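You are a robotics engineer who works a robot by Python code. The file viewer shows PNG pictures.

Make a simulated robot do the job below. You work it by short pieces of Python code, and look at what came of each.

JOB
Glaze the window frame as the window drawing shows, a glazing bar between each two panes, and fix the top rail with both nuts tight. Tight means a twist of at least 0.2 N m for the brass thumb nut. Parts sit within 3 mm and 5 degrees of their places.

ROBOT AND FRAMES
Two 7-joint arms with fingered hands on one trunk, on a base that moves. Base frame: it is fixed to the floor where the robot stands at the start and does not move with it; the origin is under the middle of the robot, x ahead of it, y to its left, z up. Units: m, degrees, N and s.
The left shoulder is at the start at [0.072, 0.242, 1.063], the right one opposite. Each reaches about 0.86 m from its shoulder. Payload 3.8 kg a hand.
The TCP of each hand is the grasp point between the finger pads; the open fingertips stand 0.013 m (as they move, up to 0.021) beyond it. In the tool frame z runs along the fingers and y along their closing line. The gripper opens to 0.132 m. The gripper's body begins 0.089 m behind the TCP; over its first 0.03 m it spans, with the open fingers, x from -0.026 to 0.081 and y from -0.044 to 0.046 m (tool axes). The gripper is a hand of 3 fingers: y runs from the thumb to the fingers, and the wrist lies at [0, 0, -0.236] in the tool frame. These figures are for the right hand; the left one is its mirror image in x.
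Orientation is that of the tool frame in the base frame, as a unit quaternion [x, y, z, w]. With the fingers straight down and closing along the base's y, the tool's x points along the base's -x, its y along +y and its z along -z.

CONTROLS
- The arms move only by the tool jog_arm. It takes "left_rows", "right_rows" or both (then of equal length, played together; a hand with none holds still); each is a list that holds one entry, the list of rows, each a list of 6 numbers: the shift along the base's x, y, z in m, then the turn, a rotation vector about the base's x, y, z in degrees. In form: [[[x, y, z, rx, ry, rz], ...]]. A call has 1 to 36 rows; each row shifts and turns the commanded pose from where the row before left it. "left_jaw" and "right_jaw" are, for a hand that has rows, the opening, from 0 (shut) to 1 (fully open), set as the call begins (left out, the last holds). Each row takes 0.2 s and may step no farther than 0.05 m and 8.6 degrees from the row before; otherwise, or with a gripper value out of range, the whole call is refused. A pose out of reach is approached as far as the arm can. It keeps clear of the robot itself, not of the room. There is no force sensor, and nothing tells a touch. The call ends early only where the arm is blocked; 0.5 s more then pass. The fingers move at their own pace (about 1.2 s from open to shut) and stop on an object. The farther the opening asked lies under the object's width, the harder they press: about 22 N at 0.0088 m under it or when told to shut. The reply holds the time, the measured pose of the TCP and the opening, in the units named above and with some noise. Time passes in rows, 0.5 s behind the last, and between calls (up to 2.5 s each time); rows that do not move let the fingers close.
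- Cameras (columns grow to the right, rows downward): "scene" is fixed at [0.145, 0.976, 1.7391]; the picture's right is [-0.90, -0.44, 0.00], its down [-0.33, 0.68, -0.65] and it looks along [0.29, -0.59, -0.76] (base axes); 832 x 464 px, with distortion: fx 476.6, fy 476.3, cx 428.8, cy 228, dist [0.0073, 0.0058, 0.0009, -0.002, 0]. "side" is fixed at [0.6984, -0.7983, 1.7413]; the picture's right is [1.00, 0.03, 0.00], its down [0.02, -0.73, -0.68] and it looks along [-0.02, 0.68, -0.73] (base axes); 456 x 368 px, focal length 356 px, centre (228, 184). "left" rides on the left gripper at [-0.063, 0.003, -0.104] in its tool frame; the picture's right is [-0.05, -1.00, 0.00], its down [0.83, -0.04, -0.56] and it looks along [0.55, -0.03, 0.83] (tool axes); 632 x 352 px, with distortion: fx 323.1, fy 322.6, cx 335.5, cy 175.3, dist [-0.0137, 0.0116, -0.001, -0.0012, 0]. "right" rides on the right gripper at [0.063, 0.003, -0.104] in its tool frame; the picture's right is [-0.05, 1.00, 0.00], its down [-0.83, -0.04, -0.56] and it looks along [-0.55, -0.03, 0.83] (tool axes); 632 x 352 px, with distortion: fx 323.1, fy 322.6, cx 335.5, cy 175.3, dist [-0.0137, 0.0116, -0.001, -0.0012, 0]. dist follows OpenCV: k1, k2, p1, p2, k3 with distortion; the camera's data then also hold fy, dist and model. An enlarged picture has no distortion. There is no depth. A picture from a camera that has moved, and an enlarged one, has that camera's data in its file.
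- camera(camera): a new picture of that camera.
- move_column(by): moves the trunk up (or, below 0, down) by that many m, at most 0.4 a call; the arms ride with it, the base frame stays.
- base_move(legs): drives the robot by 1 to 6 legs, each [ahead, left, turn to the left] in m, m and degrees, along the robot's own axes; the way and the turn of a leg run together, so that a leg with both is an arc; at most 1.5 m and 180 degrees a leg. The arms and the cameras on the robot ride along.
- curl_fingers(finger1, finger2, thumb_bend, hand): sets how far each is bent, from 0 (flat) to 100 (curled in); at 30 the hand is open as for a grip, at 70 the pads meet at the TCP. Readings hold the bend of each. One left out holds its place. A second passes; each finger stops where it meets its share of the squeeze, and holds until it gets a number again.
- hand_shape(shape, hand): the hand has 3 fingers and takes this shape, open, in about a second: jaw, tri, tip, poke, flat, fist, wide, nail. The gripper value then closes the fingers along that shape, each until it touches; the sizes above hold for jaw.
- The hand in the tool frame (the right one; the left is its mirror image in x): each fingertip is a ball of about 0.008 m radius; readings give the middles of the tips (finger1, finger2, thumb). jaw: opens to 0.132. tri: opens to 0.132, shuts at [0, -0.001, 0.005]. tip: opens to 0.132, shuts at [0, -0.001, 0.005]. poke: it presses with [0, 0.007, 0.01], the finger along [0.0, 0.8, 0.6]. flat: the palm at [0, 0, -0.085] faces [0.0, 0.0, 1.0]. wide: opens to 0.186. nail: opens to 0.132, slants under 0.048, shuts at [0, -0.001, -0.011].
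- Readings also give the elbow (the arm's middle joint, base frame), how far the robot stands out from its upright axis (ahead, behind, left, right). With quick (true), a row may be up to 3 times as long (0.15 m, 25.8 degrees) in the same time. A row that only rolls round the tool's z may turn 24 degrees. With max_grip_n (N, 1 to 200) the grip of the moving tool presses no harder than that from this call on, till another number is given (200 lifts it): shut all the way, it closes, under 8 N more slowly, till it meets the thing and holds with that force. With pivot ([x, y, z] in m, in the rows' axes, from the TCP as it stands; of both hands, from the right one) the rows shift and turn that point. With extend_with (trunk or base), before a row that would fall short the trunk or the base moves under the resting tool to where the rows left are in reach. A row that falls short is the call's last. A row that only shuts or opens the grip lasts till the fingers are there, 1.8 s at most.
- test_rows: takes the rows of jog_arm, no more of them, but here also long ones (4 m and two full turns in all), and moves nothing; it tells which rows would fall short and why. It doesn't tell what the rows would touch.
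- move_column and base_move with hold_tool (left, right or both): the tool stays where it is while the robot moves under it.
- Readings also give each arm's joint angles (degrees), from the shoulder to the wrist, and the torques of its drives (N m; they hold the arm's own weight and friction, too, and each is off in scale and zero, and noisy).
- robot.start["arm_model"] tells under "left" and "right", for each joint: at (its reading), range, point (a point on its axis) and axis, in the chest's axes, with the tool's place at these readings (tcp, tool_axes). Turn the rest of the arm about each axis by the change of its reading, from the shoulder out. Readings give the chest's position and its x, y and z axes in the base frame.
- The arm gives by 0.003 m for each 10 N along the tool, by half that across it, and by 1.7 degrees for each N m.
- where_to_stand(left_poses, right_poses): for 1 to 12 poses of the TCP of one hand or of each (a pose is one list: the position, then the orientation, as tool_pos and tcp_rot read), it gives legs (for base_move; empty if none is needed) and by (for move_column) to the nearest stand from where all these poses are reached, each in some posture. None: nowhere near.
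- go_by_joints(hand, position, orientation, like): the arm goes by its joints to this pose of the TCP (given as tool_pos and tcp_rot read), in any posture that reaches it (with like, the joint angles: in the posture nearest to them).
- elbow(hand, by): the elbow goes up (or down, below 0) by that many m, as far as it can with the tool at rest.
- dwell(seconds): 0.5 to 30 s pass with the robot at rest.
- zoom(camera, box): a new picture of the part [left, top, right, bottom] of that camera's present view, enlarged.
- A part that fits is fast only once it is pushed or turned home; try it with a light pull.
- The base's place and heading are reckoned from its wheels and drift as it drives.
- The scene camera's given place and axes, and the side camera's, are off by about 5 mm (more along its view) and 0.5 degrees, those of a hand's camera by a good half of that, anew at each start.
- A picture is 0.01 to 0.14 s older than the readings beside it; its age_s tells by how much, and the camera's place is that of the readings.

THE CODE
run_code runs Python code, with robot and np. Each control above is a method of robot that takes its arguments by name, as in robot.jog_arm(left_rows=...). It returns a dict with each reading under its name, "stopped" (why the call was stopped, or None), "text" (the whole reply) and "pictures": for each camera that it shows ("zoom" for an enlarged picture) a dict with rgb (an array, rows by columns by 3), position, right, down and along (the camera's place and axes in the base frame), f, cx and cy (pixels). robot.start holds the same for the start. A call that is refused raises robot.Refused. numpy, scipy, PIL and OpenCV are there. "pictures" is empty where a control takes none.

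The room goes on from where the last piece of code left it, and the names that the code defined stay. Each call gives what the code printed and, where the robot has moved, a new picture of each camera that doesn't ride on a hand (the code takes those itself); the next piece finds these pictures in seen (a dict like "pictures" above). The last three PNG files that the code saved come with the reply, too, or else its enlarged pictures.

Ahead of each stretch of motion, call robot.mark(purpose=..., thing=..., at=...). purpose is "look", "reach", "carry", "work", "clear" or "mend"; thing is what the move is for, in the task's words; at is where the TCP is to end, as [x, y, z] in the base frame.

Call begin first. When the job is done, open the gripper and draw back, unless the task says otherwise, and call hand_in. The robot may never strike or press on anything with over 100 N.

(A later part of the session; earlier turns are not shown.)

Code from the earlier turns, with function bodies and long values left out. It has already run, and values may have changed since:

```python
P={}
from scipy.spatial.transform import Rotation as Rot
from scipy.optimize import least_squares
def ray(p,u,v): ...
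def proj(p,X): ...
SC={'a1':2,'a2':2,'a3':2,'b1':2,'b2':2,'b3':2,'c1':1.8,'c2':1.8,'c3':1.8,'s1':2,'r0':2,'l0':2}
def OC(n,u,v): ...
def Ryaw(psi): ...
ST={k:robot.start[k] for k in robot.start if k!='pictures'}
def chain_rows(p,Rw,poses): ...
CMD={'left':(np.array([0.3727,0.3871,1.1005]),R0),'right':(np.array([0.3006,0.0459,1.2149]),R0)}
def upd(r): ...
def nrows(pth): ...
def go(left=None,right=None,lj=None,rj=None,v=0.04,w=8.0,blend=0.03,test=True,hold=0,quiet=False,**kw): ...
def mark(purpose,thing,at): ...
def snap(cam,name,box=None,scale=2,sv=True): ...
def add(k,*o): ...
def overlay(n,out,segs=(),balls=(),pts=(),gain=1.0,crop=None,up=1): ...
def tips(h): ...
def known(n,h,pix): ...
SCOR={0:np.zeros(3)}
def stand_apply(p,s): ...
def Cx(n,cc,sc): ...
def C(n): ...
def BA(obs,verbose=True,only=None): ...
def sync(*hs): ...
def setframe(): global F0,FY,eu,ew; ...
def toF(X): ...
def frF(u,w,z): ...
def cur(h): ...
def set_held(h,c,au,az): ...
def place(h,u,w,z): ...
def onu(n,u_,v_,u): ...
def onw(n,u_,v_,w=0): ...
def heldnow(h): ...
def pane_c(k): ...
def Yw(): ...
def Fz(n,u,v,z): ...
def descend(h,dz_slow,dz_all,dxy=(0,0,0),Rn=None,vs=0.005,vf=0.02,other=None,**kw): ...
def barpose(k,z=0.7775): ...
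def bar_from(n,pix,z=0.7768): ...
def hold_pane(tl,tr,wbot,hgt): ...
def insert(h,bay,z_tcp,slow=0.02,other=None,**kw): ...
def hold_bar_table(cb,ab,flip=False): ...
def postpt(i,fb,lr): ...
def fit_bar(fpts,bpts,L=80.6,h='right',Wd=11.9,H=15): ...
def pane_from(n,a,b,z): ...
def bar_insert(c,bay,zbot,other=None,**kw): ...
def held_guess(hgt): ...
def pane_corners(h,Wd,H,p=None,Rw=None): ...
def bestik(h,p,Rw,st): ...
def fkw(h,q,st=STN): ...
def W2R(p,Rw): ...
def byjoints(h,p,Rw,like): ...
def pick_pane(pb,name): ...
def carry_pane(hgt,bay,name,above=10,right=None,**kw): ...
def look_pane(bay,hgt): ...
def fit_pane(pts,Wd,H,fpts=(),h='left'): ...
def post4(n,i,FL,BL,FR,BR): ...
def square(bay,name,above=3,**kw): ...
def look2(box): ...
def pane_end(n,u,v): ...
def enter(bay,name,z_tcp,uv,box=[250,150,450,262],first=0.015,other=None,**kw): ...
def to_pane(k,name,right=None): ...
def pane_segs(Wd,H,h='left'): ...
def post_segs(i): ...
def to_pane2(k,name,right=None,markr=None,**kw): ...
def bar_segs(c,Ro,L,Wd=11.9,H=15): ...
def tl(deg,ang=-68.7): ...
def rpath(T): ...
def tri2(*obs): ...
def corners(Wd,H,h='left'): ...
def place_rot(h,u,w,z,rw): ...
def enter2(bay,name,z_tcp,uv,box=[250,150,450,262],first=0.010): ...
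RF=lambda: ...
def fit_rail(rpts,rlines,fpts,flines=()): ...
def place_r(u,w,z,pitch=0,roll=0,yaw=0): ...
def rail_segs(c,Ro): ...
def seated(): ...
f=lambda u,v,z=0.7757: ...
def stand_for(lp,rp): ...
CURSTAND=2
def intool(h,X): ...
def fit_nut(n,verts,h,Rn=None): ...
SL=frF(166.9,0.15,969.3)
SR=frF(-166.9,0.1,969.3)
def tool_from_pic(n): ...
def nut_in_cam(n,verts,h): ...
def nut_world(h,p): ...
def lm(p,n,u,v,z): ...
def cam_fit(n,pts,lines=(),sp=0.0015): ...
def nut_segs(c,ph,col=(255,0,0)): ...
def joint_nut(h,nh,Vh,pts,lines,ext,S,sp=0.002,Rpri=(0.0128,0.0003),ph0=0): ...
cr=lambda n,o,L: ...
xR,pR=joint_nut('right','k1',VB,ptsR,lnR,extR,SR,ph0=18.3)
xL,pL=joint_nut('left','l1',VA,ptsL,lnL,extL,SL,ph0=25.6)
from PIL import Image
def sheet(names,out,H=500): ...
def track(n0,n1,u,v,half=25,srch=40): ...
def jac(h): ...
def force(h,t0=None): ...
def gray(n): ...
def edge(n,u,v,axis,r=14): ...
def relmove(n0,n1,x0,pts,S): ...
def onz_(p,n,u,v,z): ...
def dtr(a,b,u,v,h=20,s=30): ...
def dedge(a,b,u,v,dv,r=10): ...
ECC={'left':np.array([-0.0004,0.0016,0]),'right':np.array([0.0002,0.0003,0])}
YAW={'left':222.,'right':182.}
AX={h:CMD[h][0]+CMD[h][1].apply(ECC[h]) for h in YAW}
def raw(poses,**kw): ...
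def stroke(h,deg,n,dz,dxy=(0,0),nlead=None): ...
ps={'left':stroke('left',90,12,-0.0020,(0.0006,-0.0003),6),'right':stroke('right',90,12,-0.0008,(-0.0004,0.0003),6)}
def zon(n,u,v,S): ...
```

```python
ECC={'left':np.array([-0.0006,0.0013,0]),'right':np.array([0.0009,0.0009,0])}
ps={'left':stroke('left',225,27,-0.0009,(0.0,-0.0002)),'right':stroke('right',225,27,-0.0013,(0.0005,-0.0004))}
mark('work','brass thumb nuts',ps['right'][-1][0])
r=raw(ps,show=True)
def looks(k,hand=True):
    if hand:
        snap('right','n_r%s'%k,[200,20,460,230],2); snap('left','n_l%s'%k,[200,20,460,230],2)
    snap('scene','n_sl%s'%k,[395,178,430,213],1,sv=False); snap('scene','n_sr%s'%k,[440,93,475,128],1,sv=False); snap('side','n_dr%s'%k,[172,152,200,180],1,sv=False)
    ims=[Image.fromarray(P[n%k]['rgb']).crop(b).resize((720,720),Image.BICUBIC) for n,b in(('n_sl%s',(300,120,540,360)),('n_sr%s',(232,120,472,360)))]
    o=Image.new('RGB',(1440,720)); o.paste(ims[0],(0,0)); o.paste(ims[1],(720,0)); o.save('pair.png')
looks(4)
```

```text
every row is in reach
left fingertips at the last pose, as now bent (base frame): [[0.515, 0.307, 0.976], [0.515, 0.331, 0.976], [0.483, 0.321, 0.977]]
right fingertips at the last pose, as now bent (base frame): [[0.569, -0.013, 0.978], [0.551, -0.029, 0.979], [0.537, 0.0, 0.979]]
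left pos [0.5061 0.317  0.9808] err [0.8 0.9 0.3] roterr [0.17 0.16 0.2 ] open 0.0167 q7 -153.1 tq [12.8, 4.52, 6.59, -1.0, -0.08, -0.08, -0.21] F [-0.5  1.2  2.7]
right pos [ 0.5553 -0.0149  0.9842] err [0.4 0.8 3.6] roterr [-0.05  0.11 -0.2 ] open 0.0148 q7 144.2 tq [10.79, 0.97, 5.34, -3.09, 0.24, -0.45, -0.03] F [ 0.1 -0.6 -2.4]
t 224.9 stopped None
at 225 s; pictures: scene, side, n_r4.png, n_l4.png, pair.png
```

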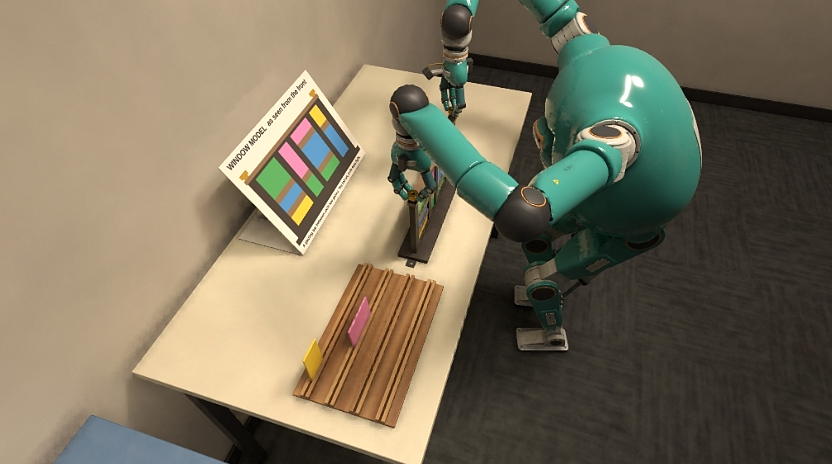

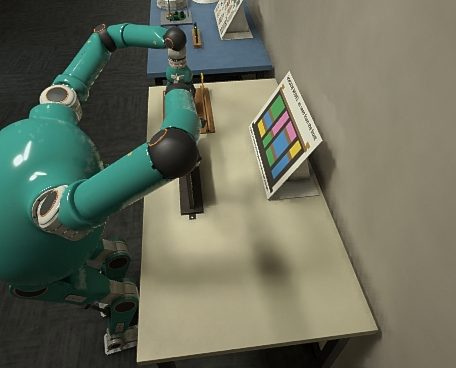

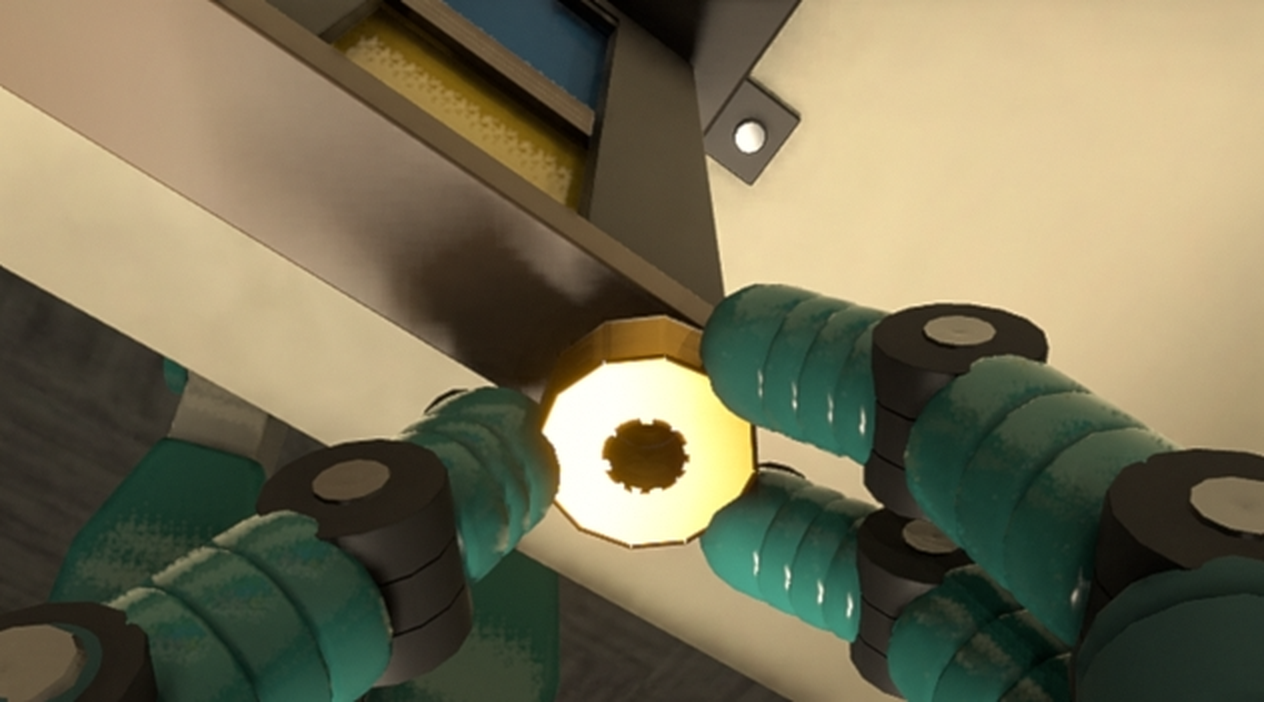

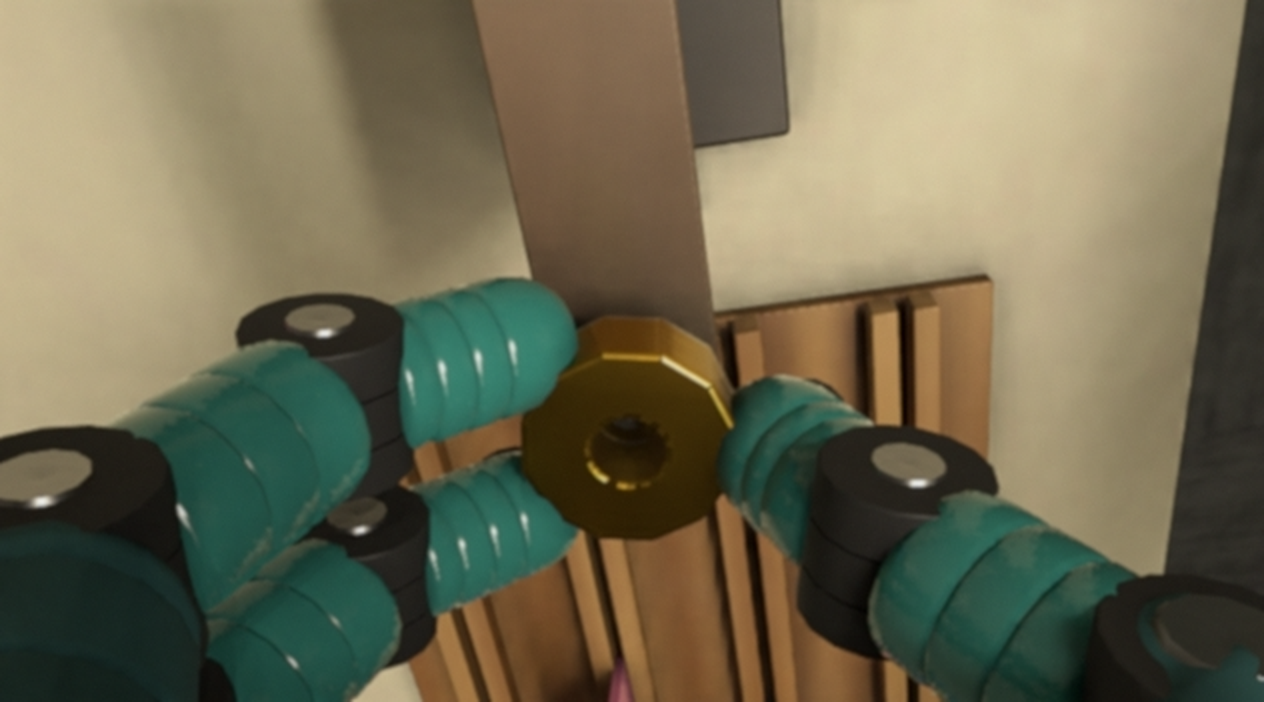

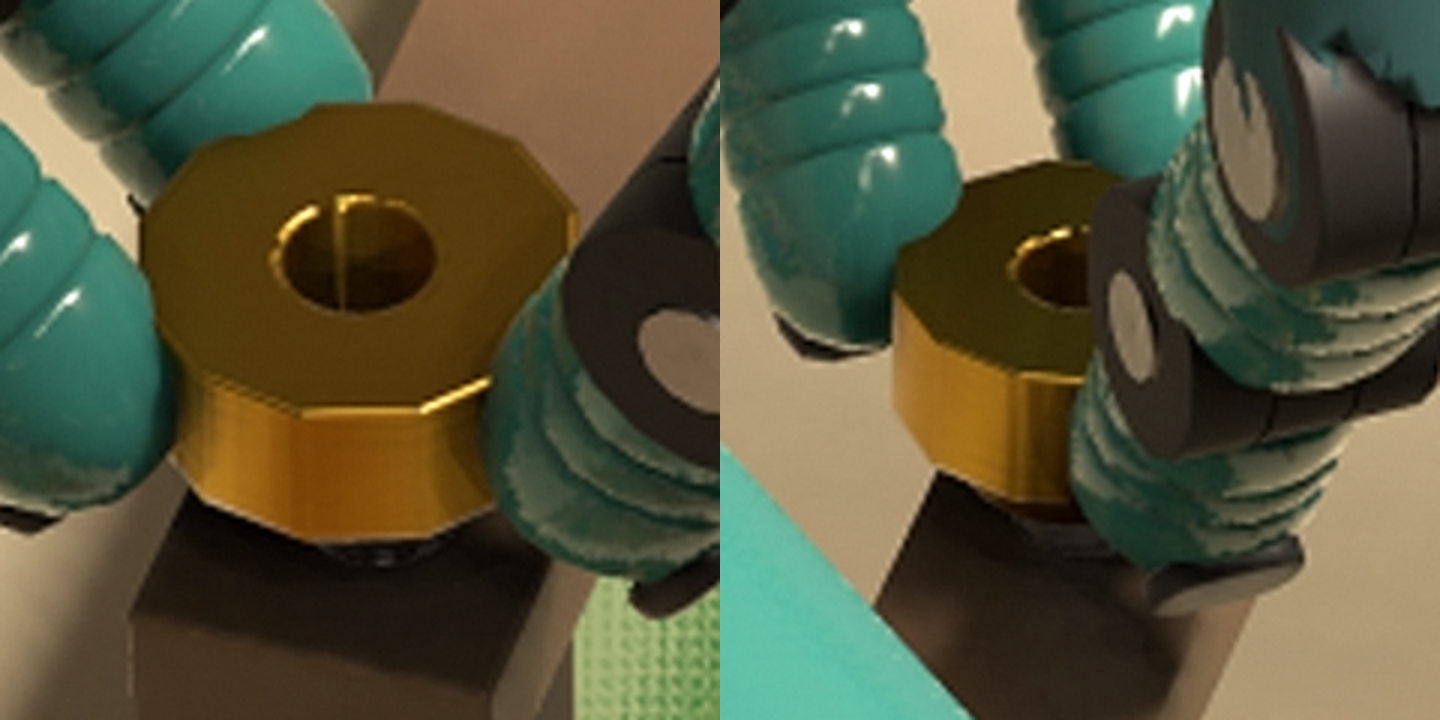

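```python
def nutfit(n,verts,S,crop0,up=3,free=True):
    p=C(n); V=[(np.array(v)/up+crop0) for v in verts]
    def model(x):
        th=np.radians(x[1]+30*np.arange(12)); return np.stack([S[0]+x[2]+0.01275*np.cos(th),S[1]+x[3]+0.01275*np.sin(th),0*th+x[0]],1)
    def res(x):
        uv=proj(p,model(x)); r=[]
        for v in V:
            d=uv-v; r+=list(d[np.argmin((d**2).sum(1))]/0.7)
        return np.r_[r,x[2]/0.00005,x[3]/0.00005]
    best=min((least_squares(res,[0.980,t,0,0],x_scale=[.001,5,.001,.001]) for t in(0,10,20)),key=lambda s:s.cost)
    print(n,'z %.2f phase %.1f'%(best.x[0]*1000,best.x[1]%30),(best.x[2:]*1000).round(2),'rms',np.sqrt(2*best.cost/len(best.fun)).round(2)); return best.x
nutfit('n_sl3',[(514,150),(627,171),(703,227),(735,307),(614,444),(508,465),(392,444),(315,230),(402,170)],SL,np.array([750,300])/3)
nutfit('n_sl4',[(303,412),(420,409),(200,378),(413,102),(316,104),(518,144),(577,215),(140,225)],SL,np.array([300,120]))
nutfit('n_sr3',[(418,217),(514,211),(608,231),(483,432),(386,410),(323,362)],SR,np.array([560,300])/3)
nutfit('n_sr4',[(1022-720,375),(938-720,347),(895-720,296),(898-720,250),(1075-720,160),(1000-720,168)],SR,np.array([232,120]))
print(ST['left_joint angles'],ST['right_joint angles'],ST['left_elbow'],ST['right_elbow'],ST['chest position'])
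print(ST["left joints allow a turn about the tool's z of"],ST["right joints allow a turn about the tool's z of"])
for h in('left','right'): print(jac(h)[1],ST[h+'_tool_pos'])
```

```text
n_sl3 z 981.09 phase 26.1 [-0.04 -0.03] rms 0.99
n_sl4 z 980.18 phase 12.2 [-0.09 -0.05] rms 1.98
n_sr3 z 981.34 phase 18.8 [-0.02 -0.01] rms 0.79
n_sr4 z 980.72 phase 14.6 [0.47 0.2 ] rms 5.91
[113.6, 83.5, -66.1, 106.8, -73.8, 99.6, -153.1] [152.6, 55.7, -103.0, 114.2, 123.7, -73.5, 144.2] [0.2331, 0.4403, 1.1628] [0.5828, -0.299, 1.2876] [0.1938, -0.1003, 1.0766]
[20.0, -330.0] [40.0, -330.0]
[0.4988 0.3185 0.9811] [0.4997, 0.3199, 0.9808]
[ 0.5483 -0.012   0.9824] [0.5497, -0.0118, 0.9842]
at 225 s; pictures: none, as the robot has not moved
```

```python
overlay('n_sr4','o2.png',nut_segs(np.r_[SR[:2],0.9808],4.0),gain=1.3,crop=(900,560,1900,1400),up=4)
snap('side','n_dr4b',[170,150,204,182],1,sv=False)
overlay('n_dr4b','o1.png',nut_segs(np.r_[SR[:2],0.9808],4.0),gain=1.3,up=2)
```

```text
at 225 s; pictures: o2.png, o1.png
```

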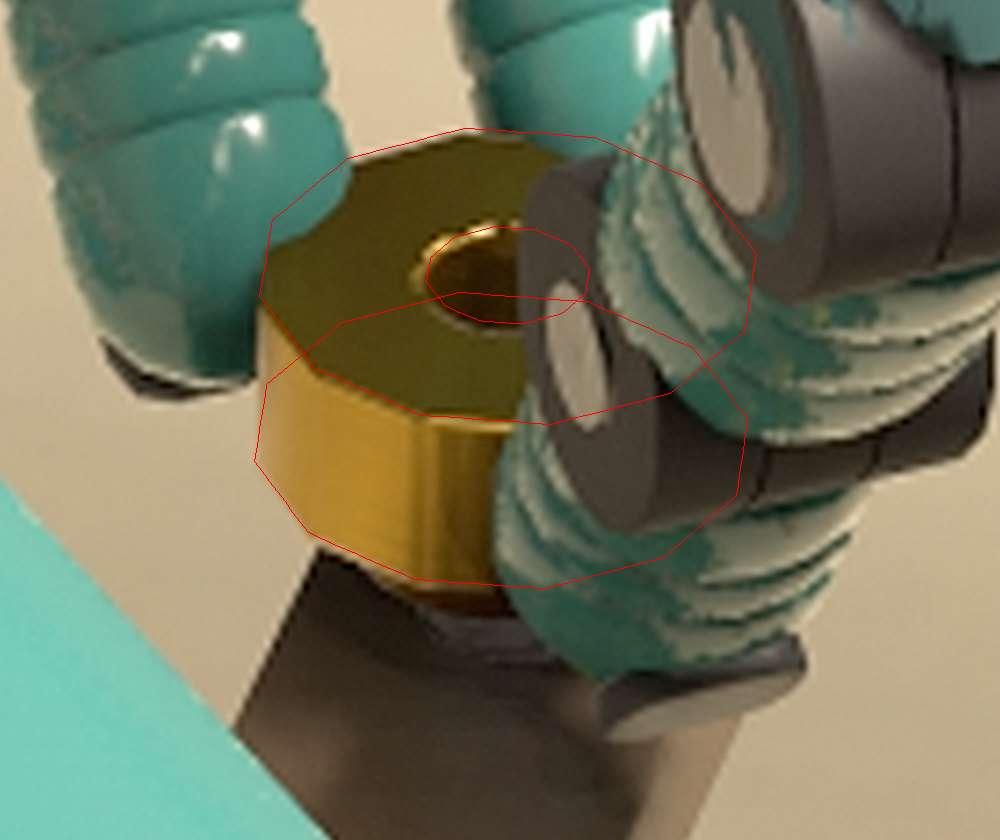

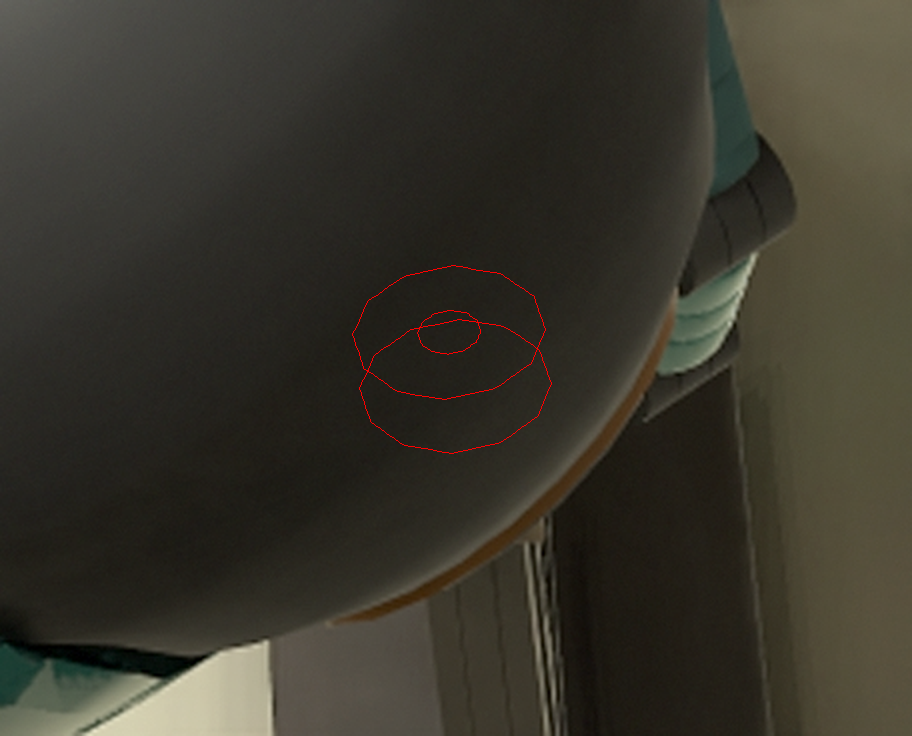

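```python
ECC={h:np.zeros(3) for h in YAW}
mark('reach','brass thumb nuts',AX['right'])
r=raw({h:[(CMD[h][0],CMD[h][1]),(AX[h].copy(),CMD[h][1])] for h in YAW},left_jaw=0.28,right_jaw=0.28)
clr={}
for h in YAW:
    tips=np.array(ST[h+'_fingertips']); clr[h]=cur(h)[0][2]-tips[:,2].max()-0.008-0.9613; print(h,tips.tolist(),'clear of rail',round(clr[h],4))
def roll(h,deg,n):
    ps=[(AX[h].copy(),Ryaw(YAW[h]+deg*i/n)) for i in range(1,n+1)]; YAW[h]+=deg; return ps
if min(clr.values())>0.002 and min(ST[h+'_opening'] for h in YAW)>0.033:
    r=raw({'left':roll('left',315,14),'right':roll('right',315,14)},show=True)
    print(ST["left joints allow a turn about the tool's z of"],ST["right joints allow a turn about the tool's z of"])
looks(5)
```

```text
left pos [0.508  0.3171 0.9813] err [1.4 1.6 0.8] roterr [-0.08  0.08  0.36] open 0.0362 q7 -152.9 tq [12.53, 4.53, 6.09, -0.7, 0.01, -0.09, -0.2] F [-0.7  0.9  1.8]
right pos [ 0.556  -0.0147  0.9835] err [-0.2  1.   2.9] roterr [-0.05  0.11  0.05] open 0.0378 q7 143.8 tq [10.15, 1.65, 5.15, -3.04, -0.08, -0.22, -0.08] F [ 1.4  0.3 -3.9]
t 226.4 stopped None
left [[-0.0117, 0.026, 0.0053], [0.0117, 0.0264, 0.0052], [0.0002, -0.0273, 0.0044]] clear of rail 0.0067
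right [[0.0126, 0.0272, 0.0051], [-0.0114, 0.0263, 0.0057], [0.0009, -0.0279, 0.0034]] clear of rail 0.0085
every row is in reach
left fingertips at the last pose, as now bent (base frame): [[0.509, 0.292, 0.976], [0.527, 0.308, 0.976], [0.483, 0.339, 0.977]]
right fingertips at the last pose, as now bent (base frame): [[0.564, -0.038, 0.978], [0.54, -0.038, 0.978], [0.55, 0.017, 0.979]]
left pos [0.5077 0.3173 0.981 ] err [1.1 1.8 0.5] roterr [0.36 0.02 0.22] open 0.0361 q7 159.9 tq [12.21, 2.62, 6.25, -1.12, -0.01, -0.02, -0.26] F [-0.3  0.2  0.7]
right pos [ 0.5561 -0.0145  0.984 ] err [-0.1  1.2  3.4] roterr [ 0.   -0.11  0.05] open 0.0378 q7 -158.4 tq [12.27, 2.98, 5.96, -0.83, -0.12, -0.09, -0.03] F [ 0.5 -0.1 -0.3]
t 229.7 stopped None
[330.0, -10.0] [350.0, -10.0]
at 230 s; pictures: scene, side, n_r5.png, n_l5.png, pair.png
```

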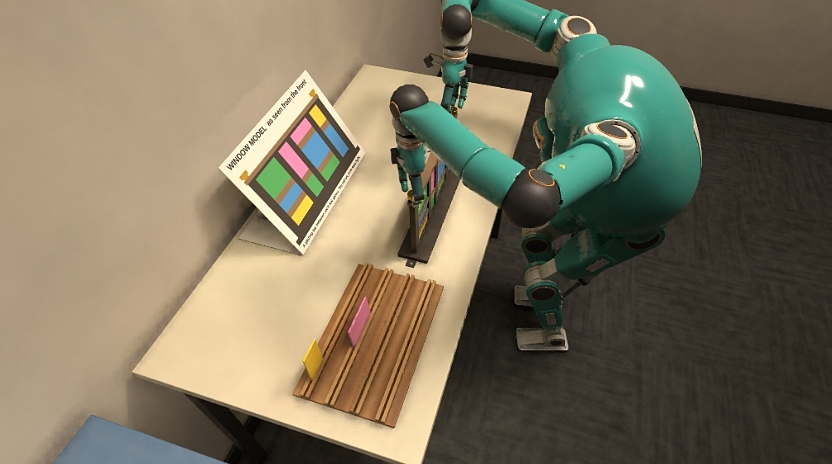

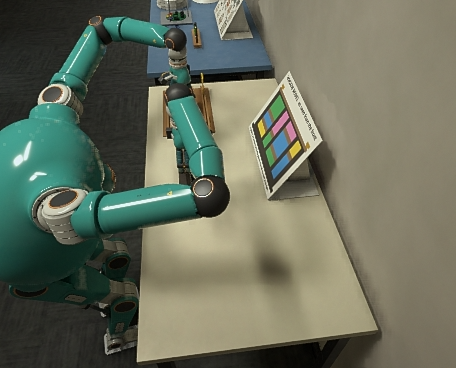

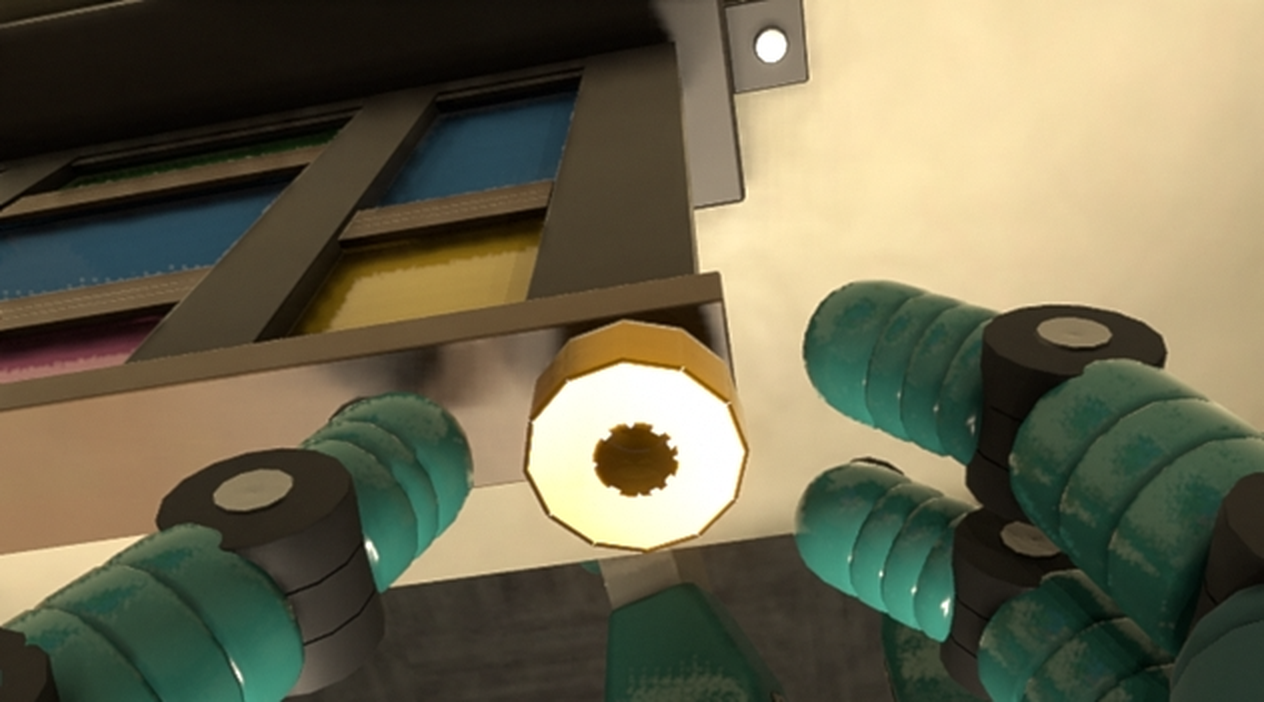

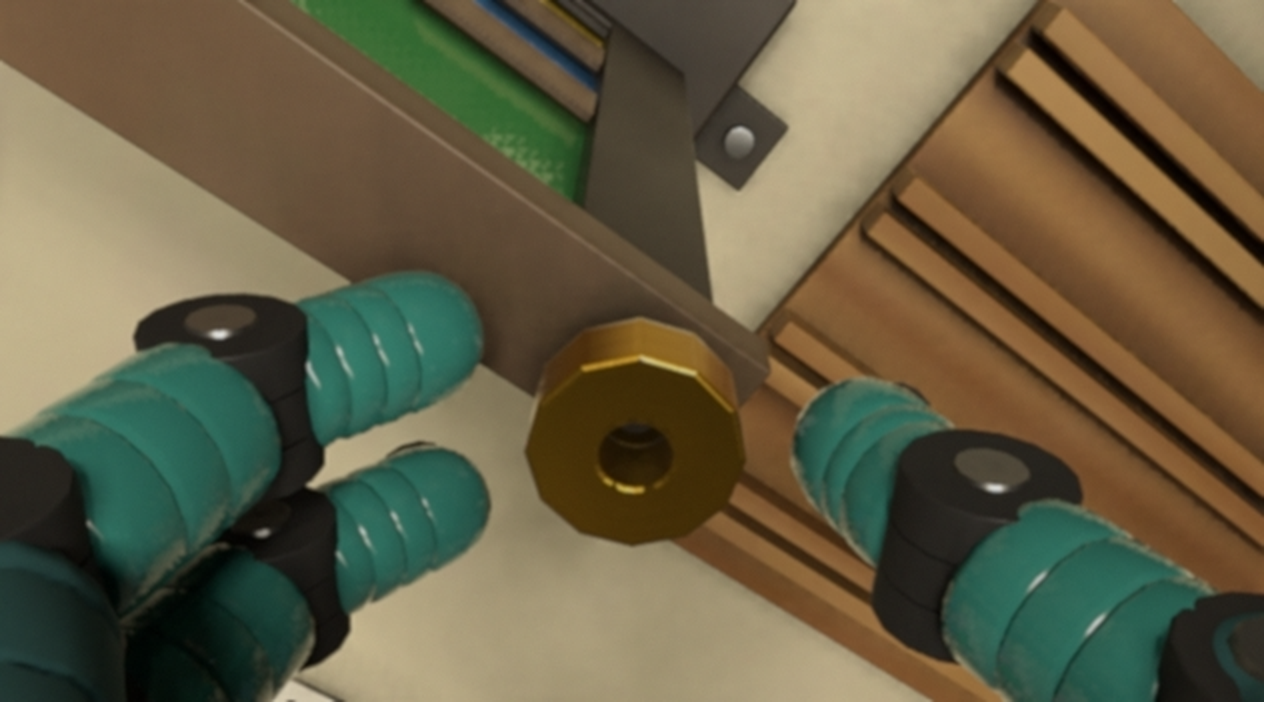

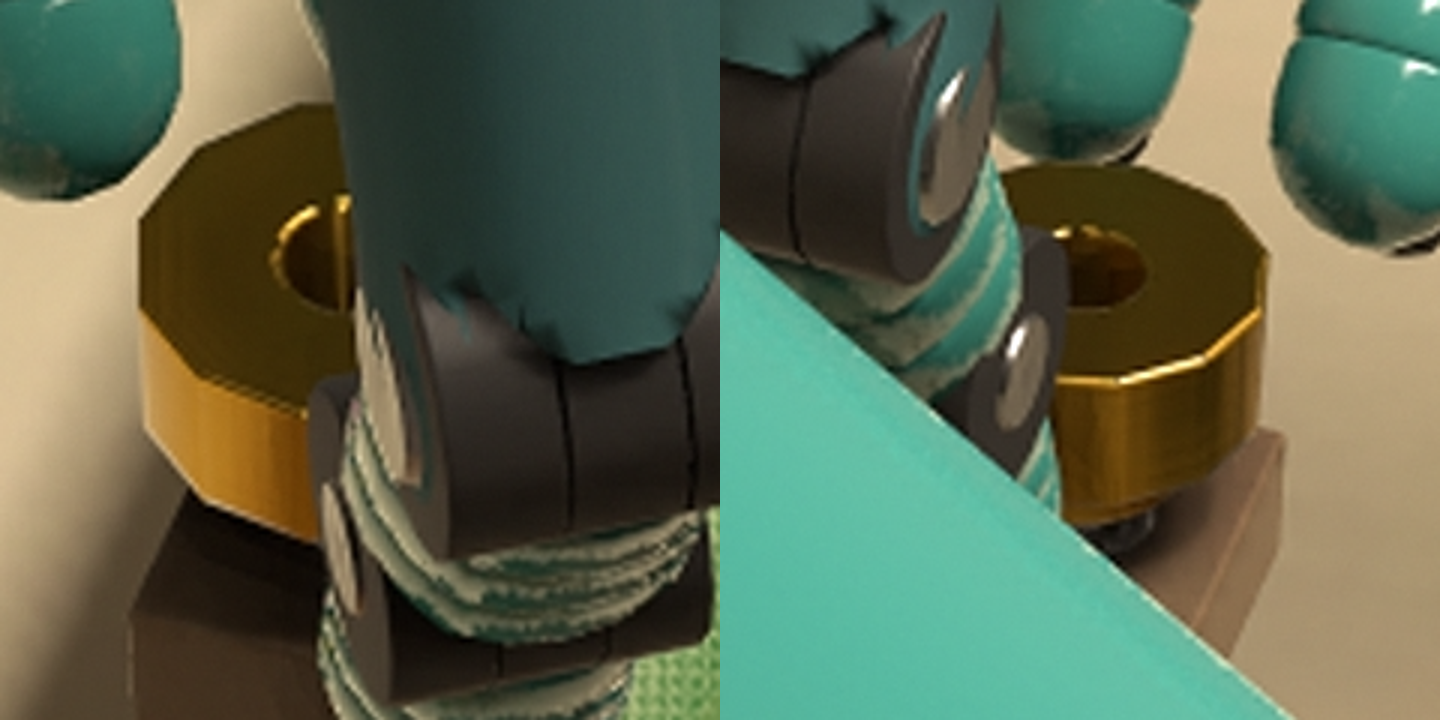

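```python
def balls(h):
    p,Rw=cur(h); return [(p+Rw.apply(t),0.008) for t in ST[h+'_fingertips']]
overlay('n_sl5','o1.png',nut_segs(np.r_[SL[:2],0.9802],12.2),balls=balls('left'),gain=1.3,crop=(400,100,1300,850),up=2)
overlay('n_sr5','o2.png',nut_segs(np.r_[SR[:2],0.98055],4.0),balls=balls('right'),gain=1.3,crop=(400,100,1300,850),up=2)
overlay('n_r5','o3.png',nut_segs(np.r_[SR[:2],0.98055],4.0),balls=balls('right'))
```

```text
at 230 s; pictures: o1.png, o2.png, o3.png
```

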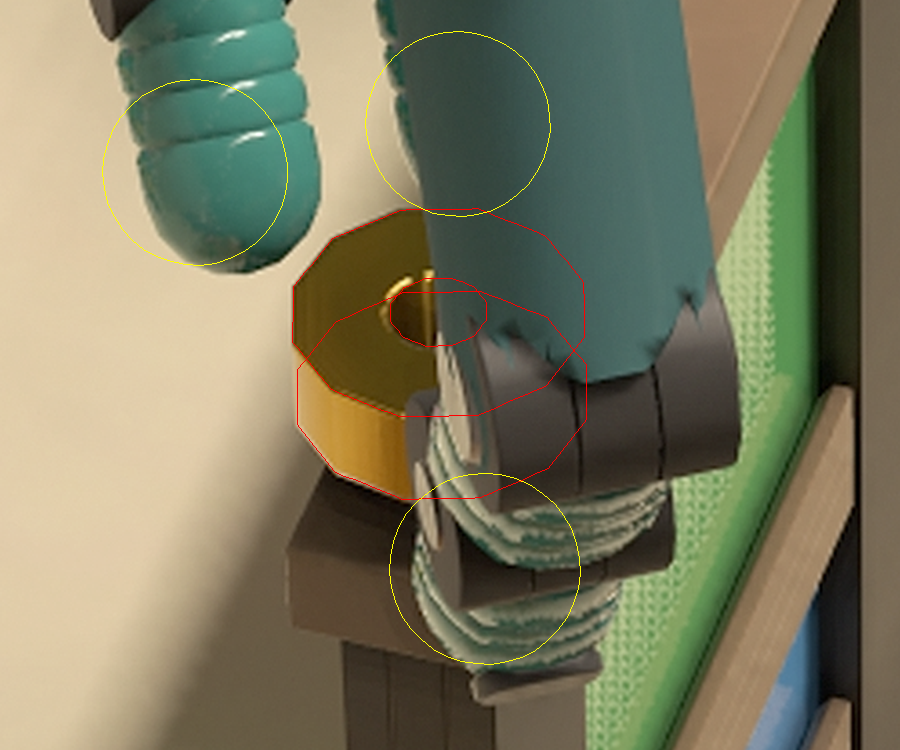

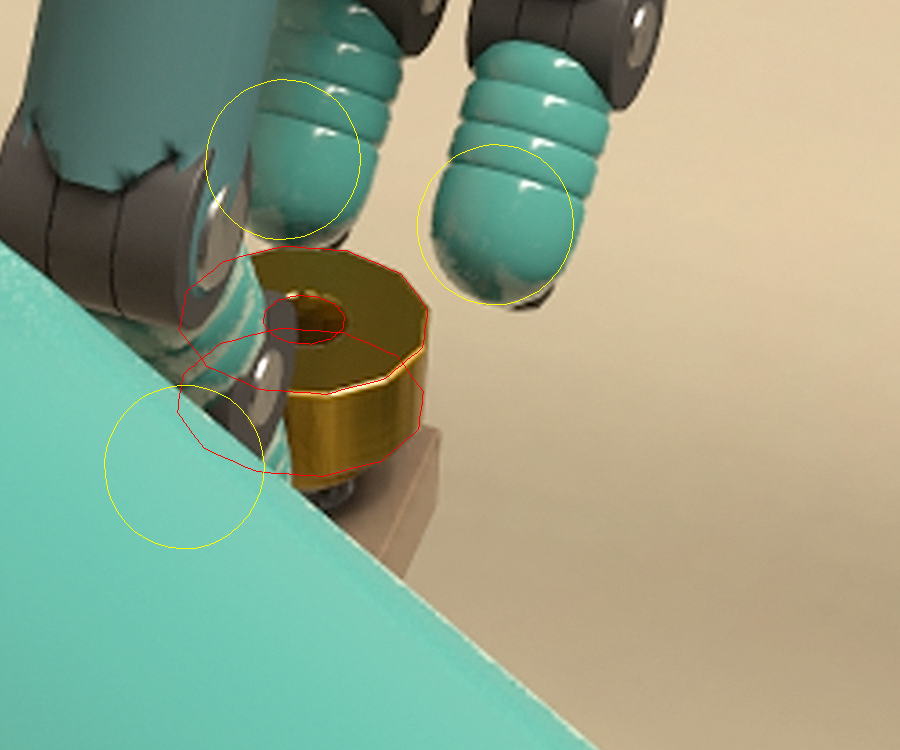

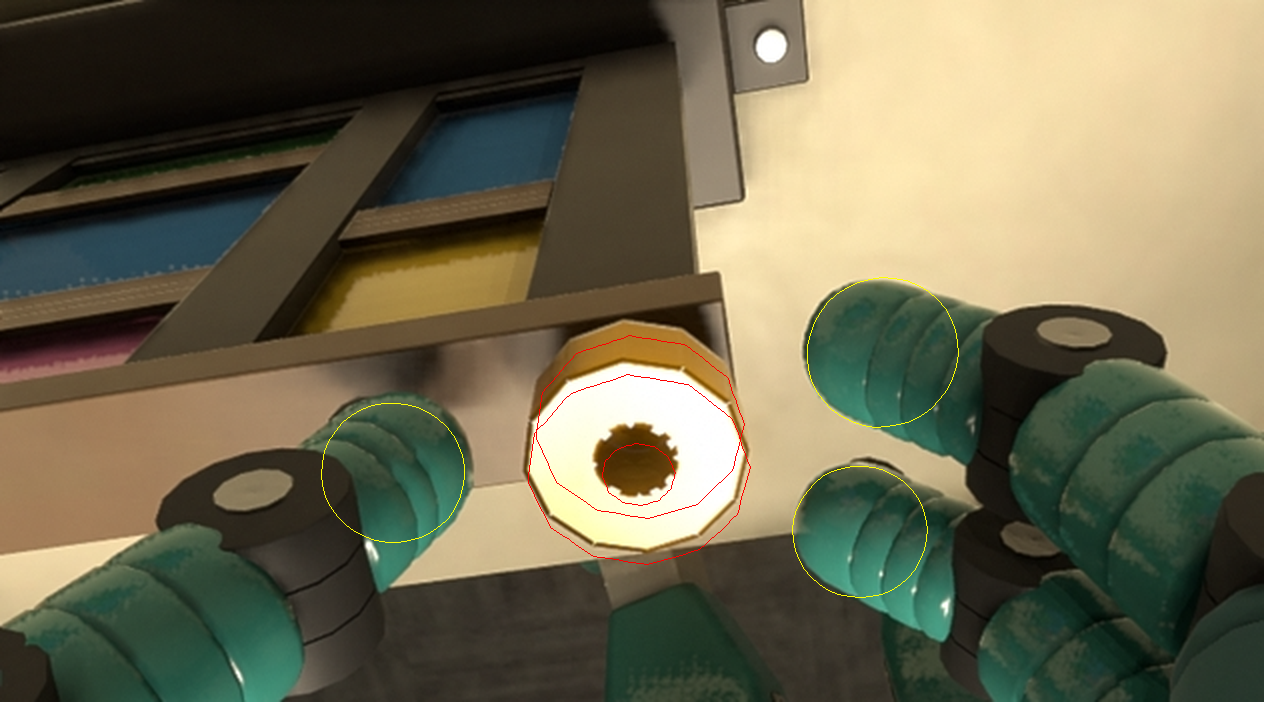

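```python
AX['right']=AX['right']+np.array([0,0.0006,-0.0025]); AX['left']=AX['left']+np.array([0,0,-0.0002])
r=raw({h:[(AX[h].copy(),Ryaw(YAW[h]))] for h in YAW})
PITCH=0.00125
def turn(h,deg,n,dz,lead=True):
    """one still row, a slow row, n fast roll rows, a slow row; deg<0 is clockwise"""
    s=np.sign(deg); y0=YAW[h]; A=AX[h].copy(); ps=[(A.copy(),Ryaw(y0))] if lead else []
    A[2]+=dz/2; ps.append((A.copy(),Ryaw(y0+8*s)))
    for i in range(1,n+1): ps.append((A.copy(),Ryaw(y0+8*s+(deg-16*s)*i/n)))
    A[2]+=dz/2; ps.append((A.copy(),Ryaw(y0+deg)))
    AX[h]=A; YAW[h]=y0+deg; return ps
DEG={'left':318,'right':327}
ps={h:turn(h,-DEG[h],13,-PITCH*DEG[h]/360) for h in YAW}
mark('work','brass thumb nuts',AX['right'])
r=raw(ps,left_jaw=0,right_jaw=0,max_grip_n=22,show=True)
looks(6)
```

```text
left pos [0.5065 0.3163 0.9795] err [-0.1  0.8 -0.8] roterr [ 0.3  -0.13 -0.03] open 0.0361 q7 159.8 tq [11.42, 2.94, 5.95, -1.03, -0.07, -0.14, -0.27] F [ 0.1  0.5 -0.9]
right pos [ 0.5546 -0.0125  0.9797] err [-1.6  2.5  1.6] roterr [-0.   -0.   -0.06] open 0.0378 q7 -158.0 tq [12.4, 2.52, 5.93, -1.49, -0.02, -0.19, 0.01] F [ 0.4 -0.3  0. ]
t 230.2 stopped None
every row is in reach
left fingertips at the last pose, as now bent (base frame): [[0.525, 0.305, 0.974], [0.528, 0.328, 0.974], [0.474, 0.322, 0.976]]
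right fingertips at the last pose, as now bent (base frame): [[0.576, -0.026, 0.975], [0.556, -0.039, 0.975], [0.535, 0.012, 0.976]]
left pos [0.5065 0.3168 0.9774] err [-0.1  1.3 -1.8] roterr [0.25 0.07 0.2 ] open 0.0169 q7 -155.6 tq [13.93, 4.54, 7.8, -0.43, 0.26, -0.5, -0.25] F [ 0.1 -0.8  5.5]
right pos [ 0.5556 -0.0132  0.9789] err [-0.6  1.9  1.9] roterr [-0.22 -0.07  0.04] open 0.0169 q7 155.8 tq [10.64, 0.87, 5.91, -4.42, -0.59, 0.1, -0.01] F [ 3.   2.6 -3.3]
t 234.5 stopped None
at 235 s; pictures: scene, side, n_r6.png, n_l6.png, pair.png
```

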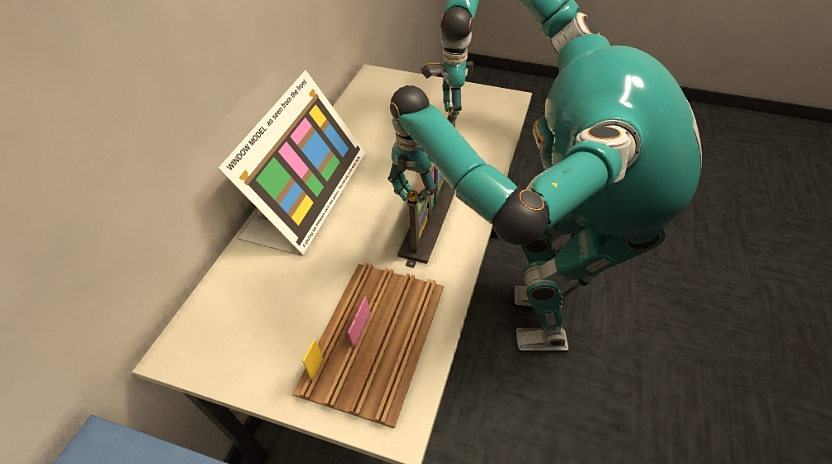

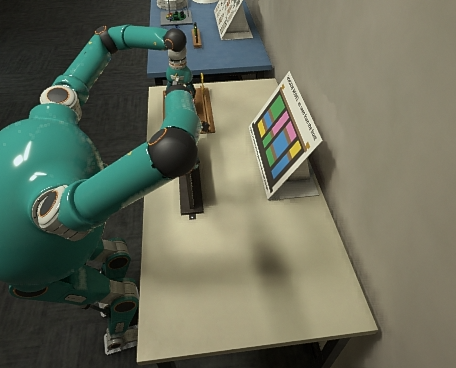

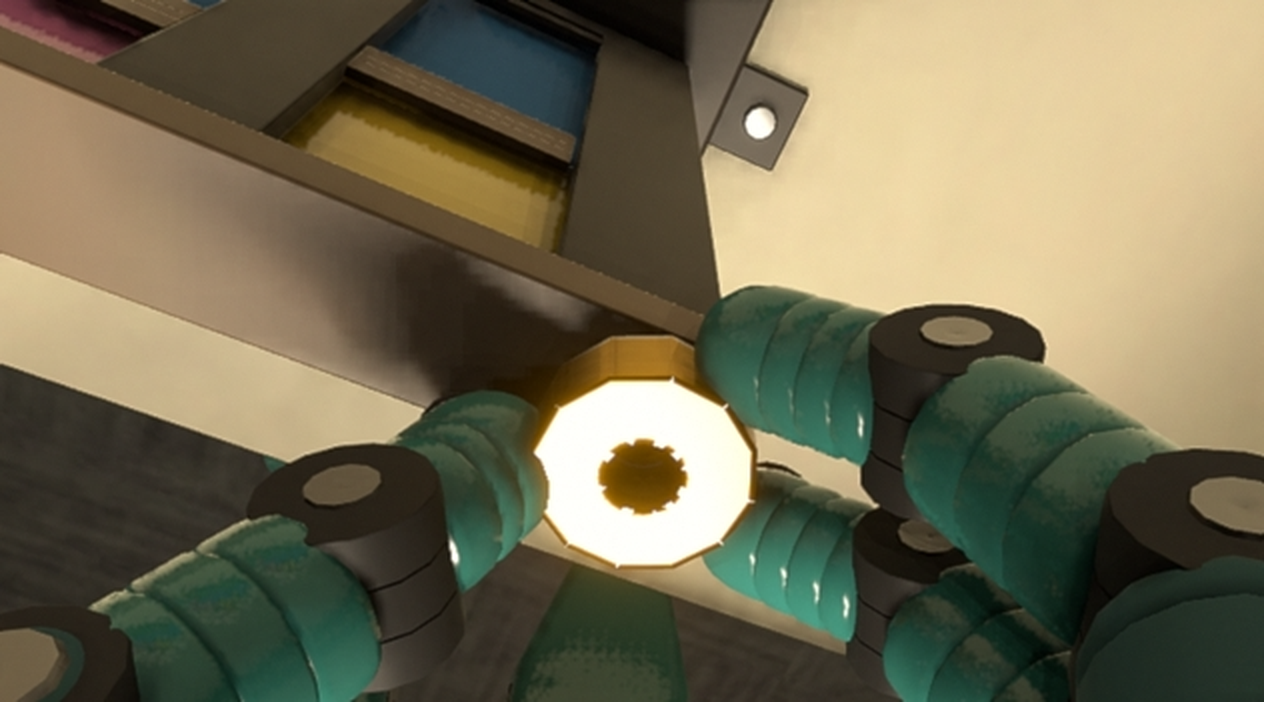

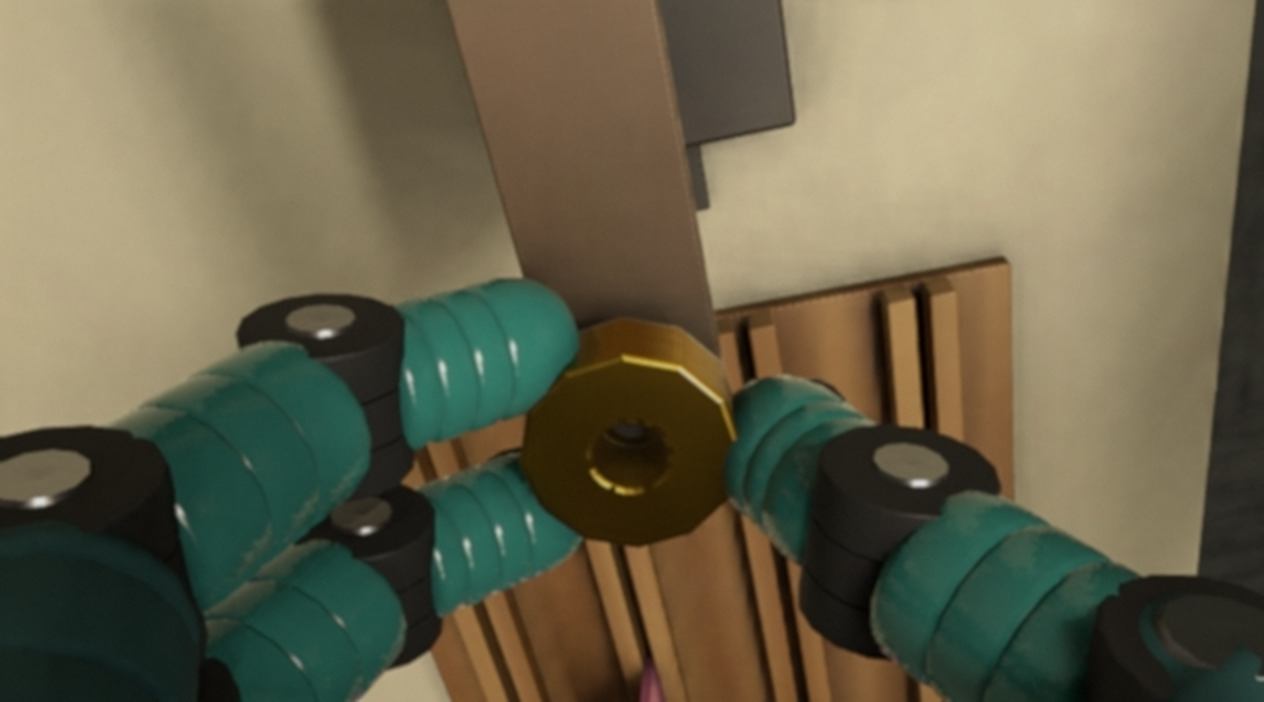

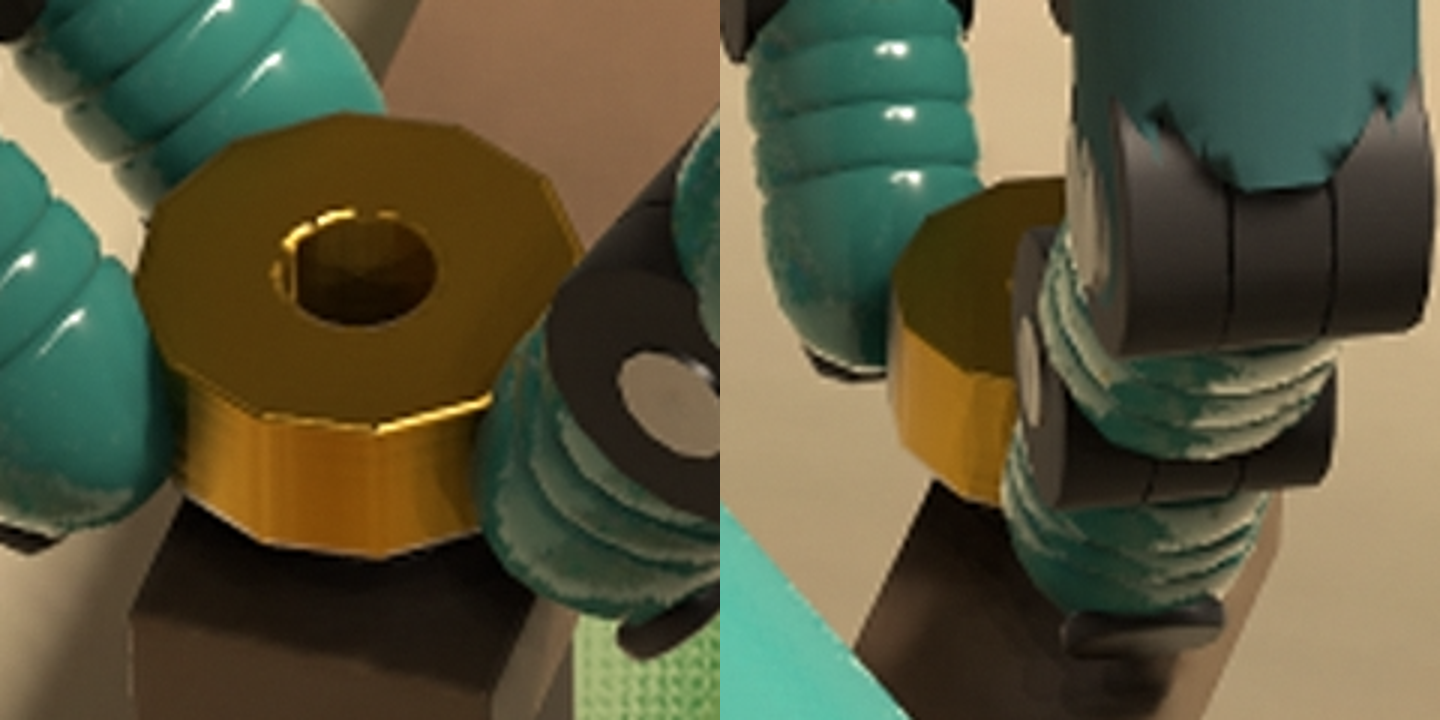

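```python
x=nutfit('n_sl6',[(263,419),(375,430),(348,113),(457,124),(543,176),(135,287),(156,208),(240,142)],SL,np.array([300,120]))
def rewind(deg,dz={'left':0,'right':0}):
    ps={}
    for h in deg:
        if dz[h]: ps[h]=turn(h,deg[h],13,dz[h])
        else: ps[h]=[(AX[h].copy(),Ryaw(YAW[h]))]+roll(h,deg[h],14)
    n=max(len(v) for v in ps.values())
    for h in ps: ps[h]+= [ps[h][-1]]*(n-len(ps[h]))
    mark('reach','brass thumb nuts',AX[list(deg)[-1]])
    return raw(ps,**{h+'_jaw':0.28 for h in deg})
r=rewind(DEG)
snap('right','n_r7',[200,20,460,230],2); snap('left','n_l7',[200,20,460,230],2)
snap('scene','n_sr7',[440,93,475,128],1,sv=False)
assert r['stopped'] is None
ps={h:turn(h,-DEG[h],13,-PITCH*DEG[h]/360) for h in YAW}
mark('work','brass thumb nuts',AX['right'])
r=raw(ps,left_jaw=0,right_jaw=0)
looks(8)
```

```text
n_sl6 z 979.16 phase 1.4 [-0.06 -0.03] rms 1.11
left pos [0.5061 0.316  0.9794] err [-0.5  0.5  0.2] roterr [0.21 0.08 0.33] open 0.0372 q7 159.6 tq [11.13, 2.03, 6.49, -1.07, -0.07, -0.12, -0.2] F [ 0.4  0.  -1.2]
right pos [ 0.5555 -0.0135  0.979 ] err [-0.7  1.6  2. ] roterr [-0.    0.23 -0.06] open 0.037 q7 -158.3 tq [12.52, 2.42, 6.1, -1.31, 0.0, -0.1, 0.01] F [ 0.1 -0.   0.3]
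t 239.0 stopped None
left pos [0.5052 0.3166 0.9777] err [-1.4  1.1 -0.4] roterr [-0.15  0.17  0.2 ] open 0.0191 q7 -156.1 tq [14.13, 4.73, 7.46, -1.64, -0.54, -0.27, -0.29] F [1.3 2.3 5.4]
right pos [ 0.5555 -0.0139  0.9764] err [-0.7  1.2  0.6] roterr [-0.25  0.04  0.04] open 0.0176 q7 156.2 tq [11.6, 1.85, 5.0, -3.88, -0.51, 0.19, -0.02] F [ 3.   2.2 -2.4]
t 243.9 stopped None
at 244 s; pictures: scene, side, n_r8.png, n_l8.png, pair.png
```

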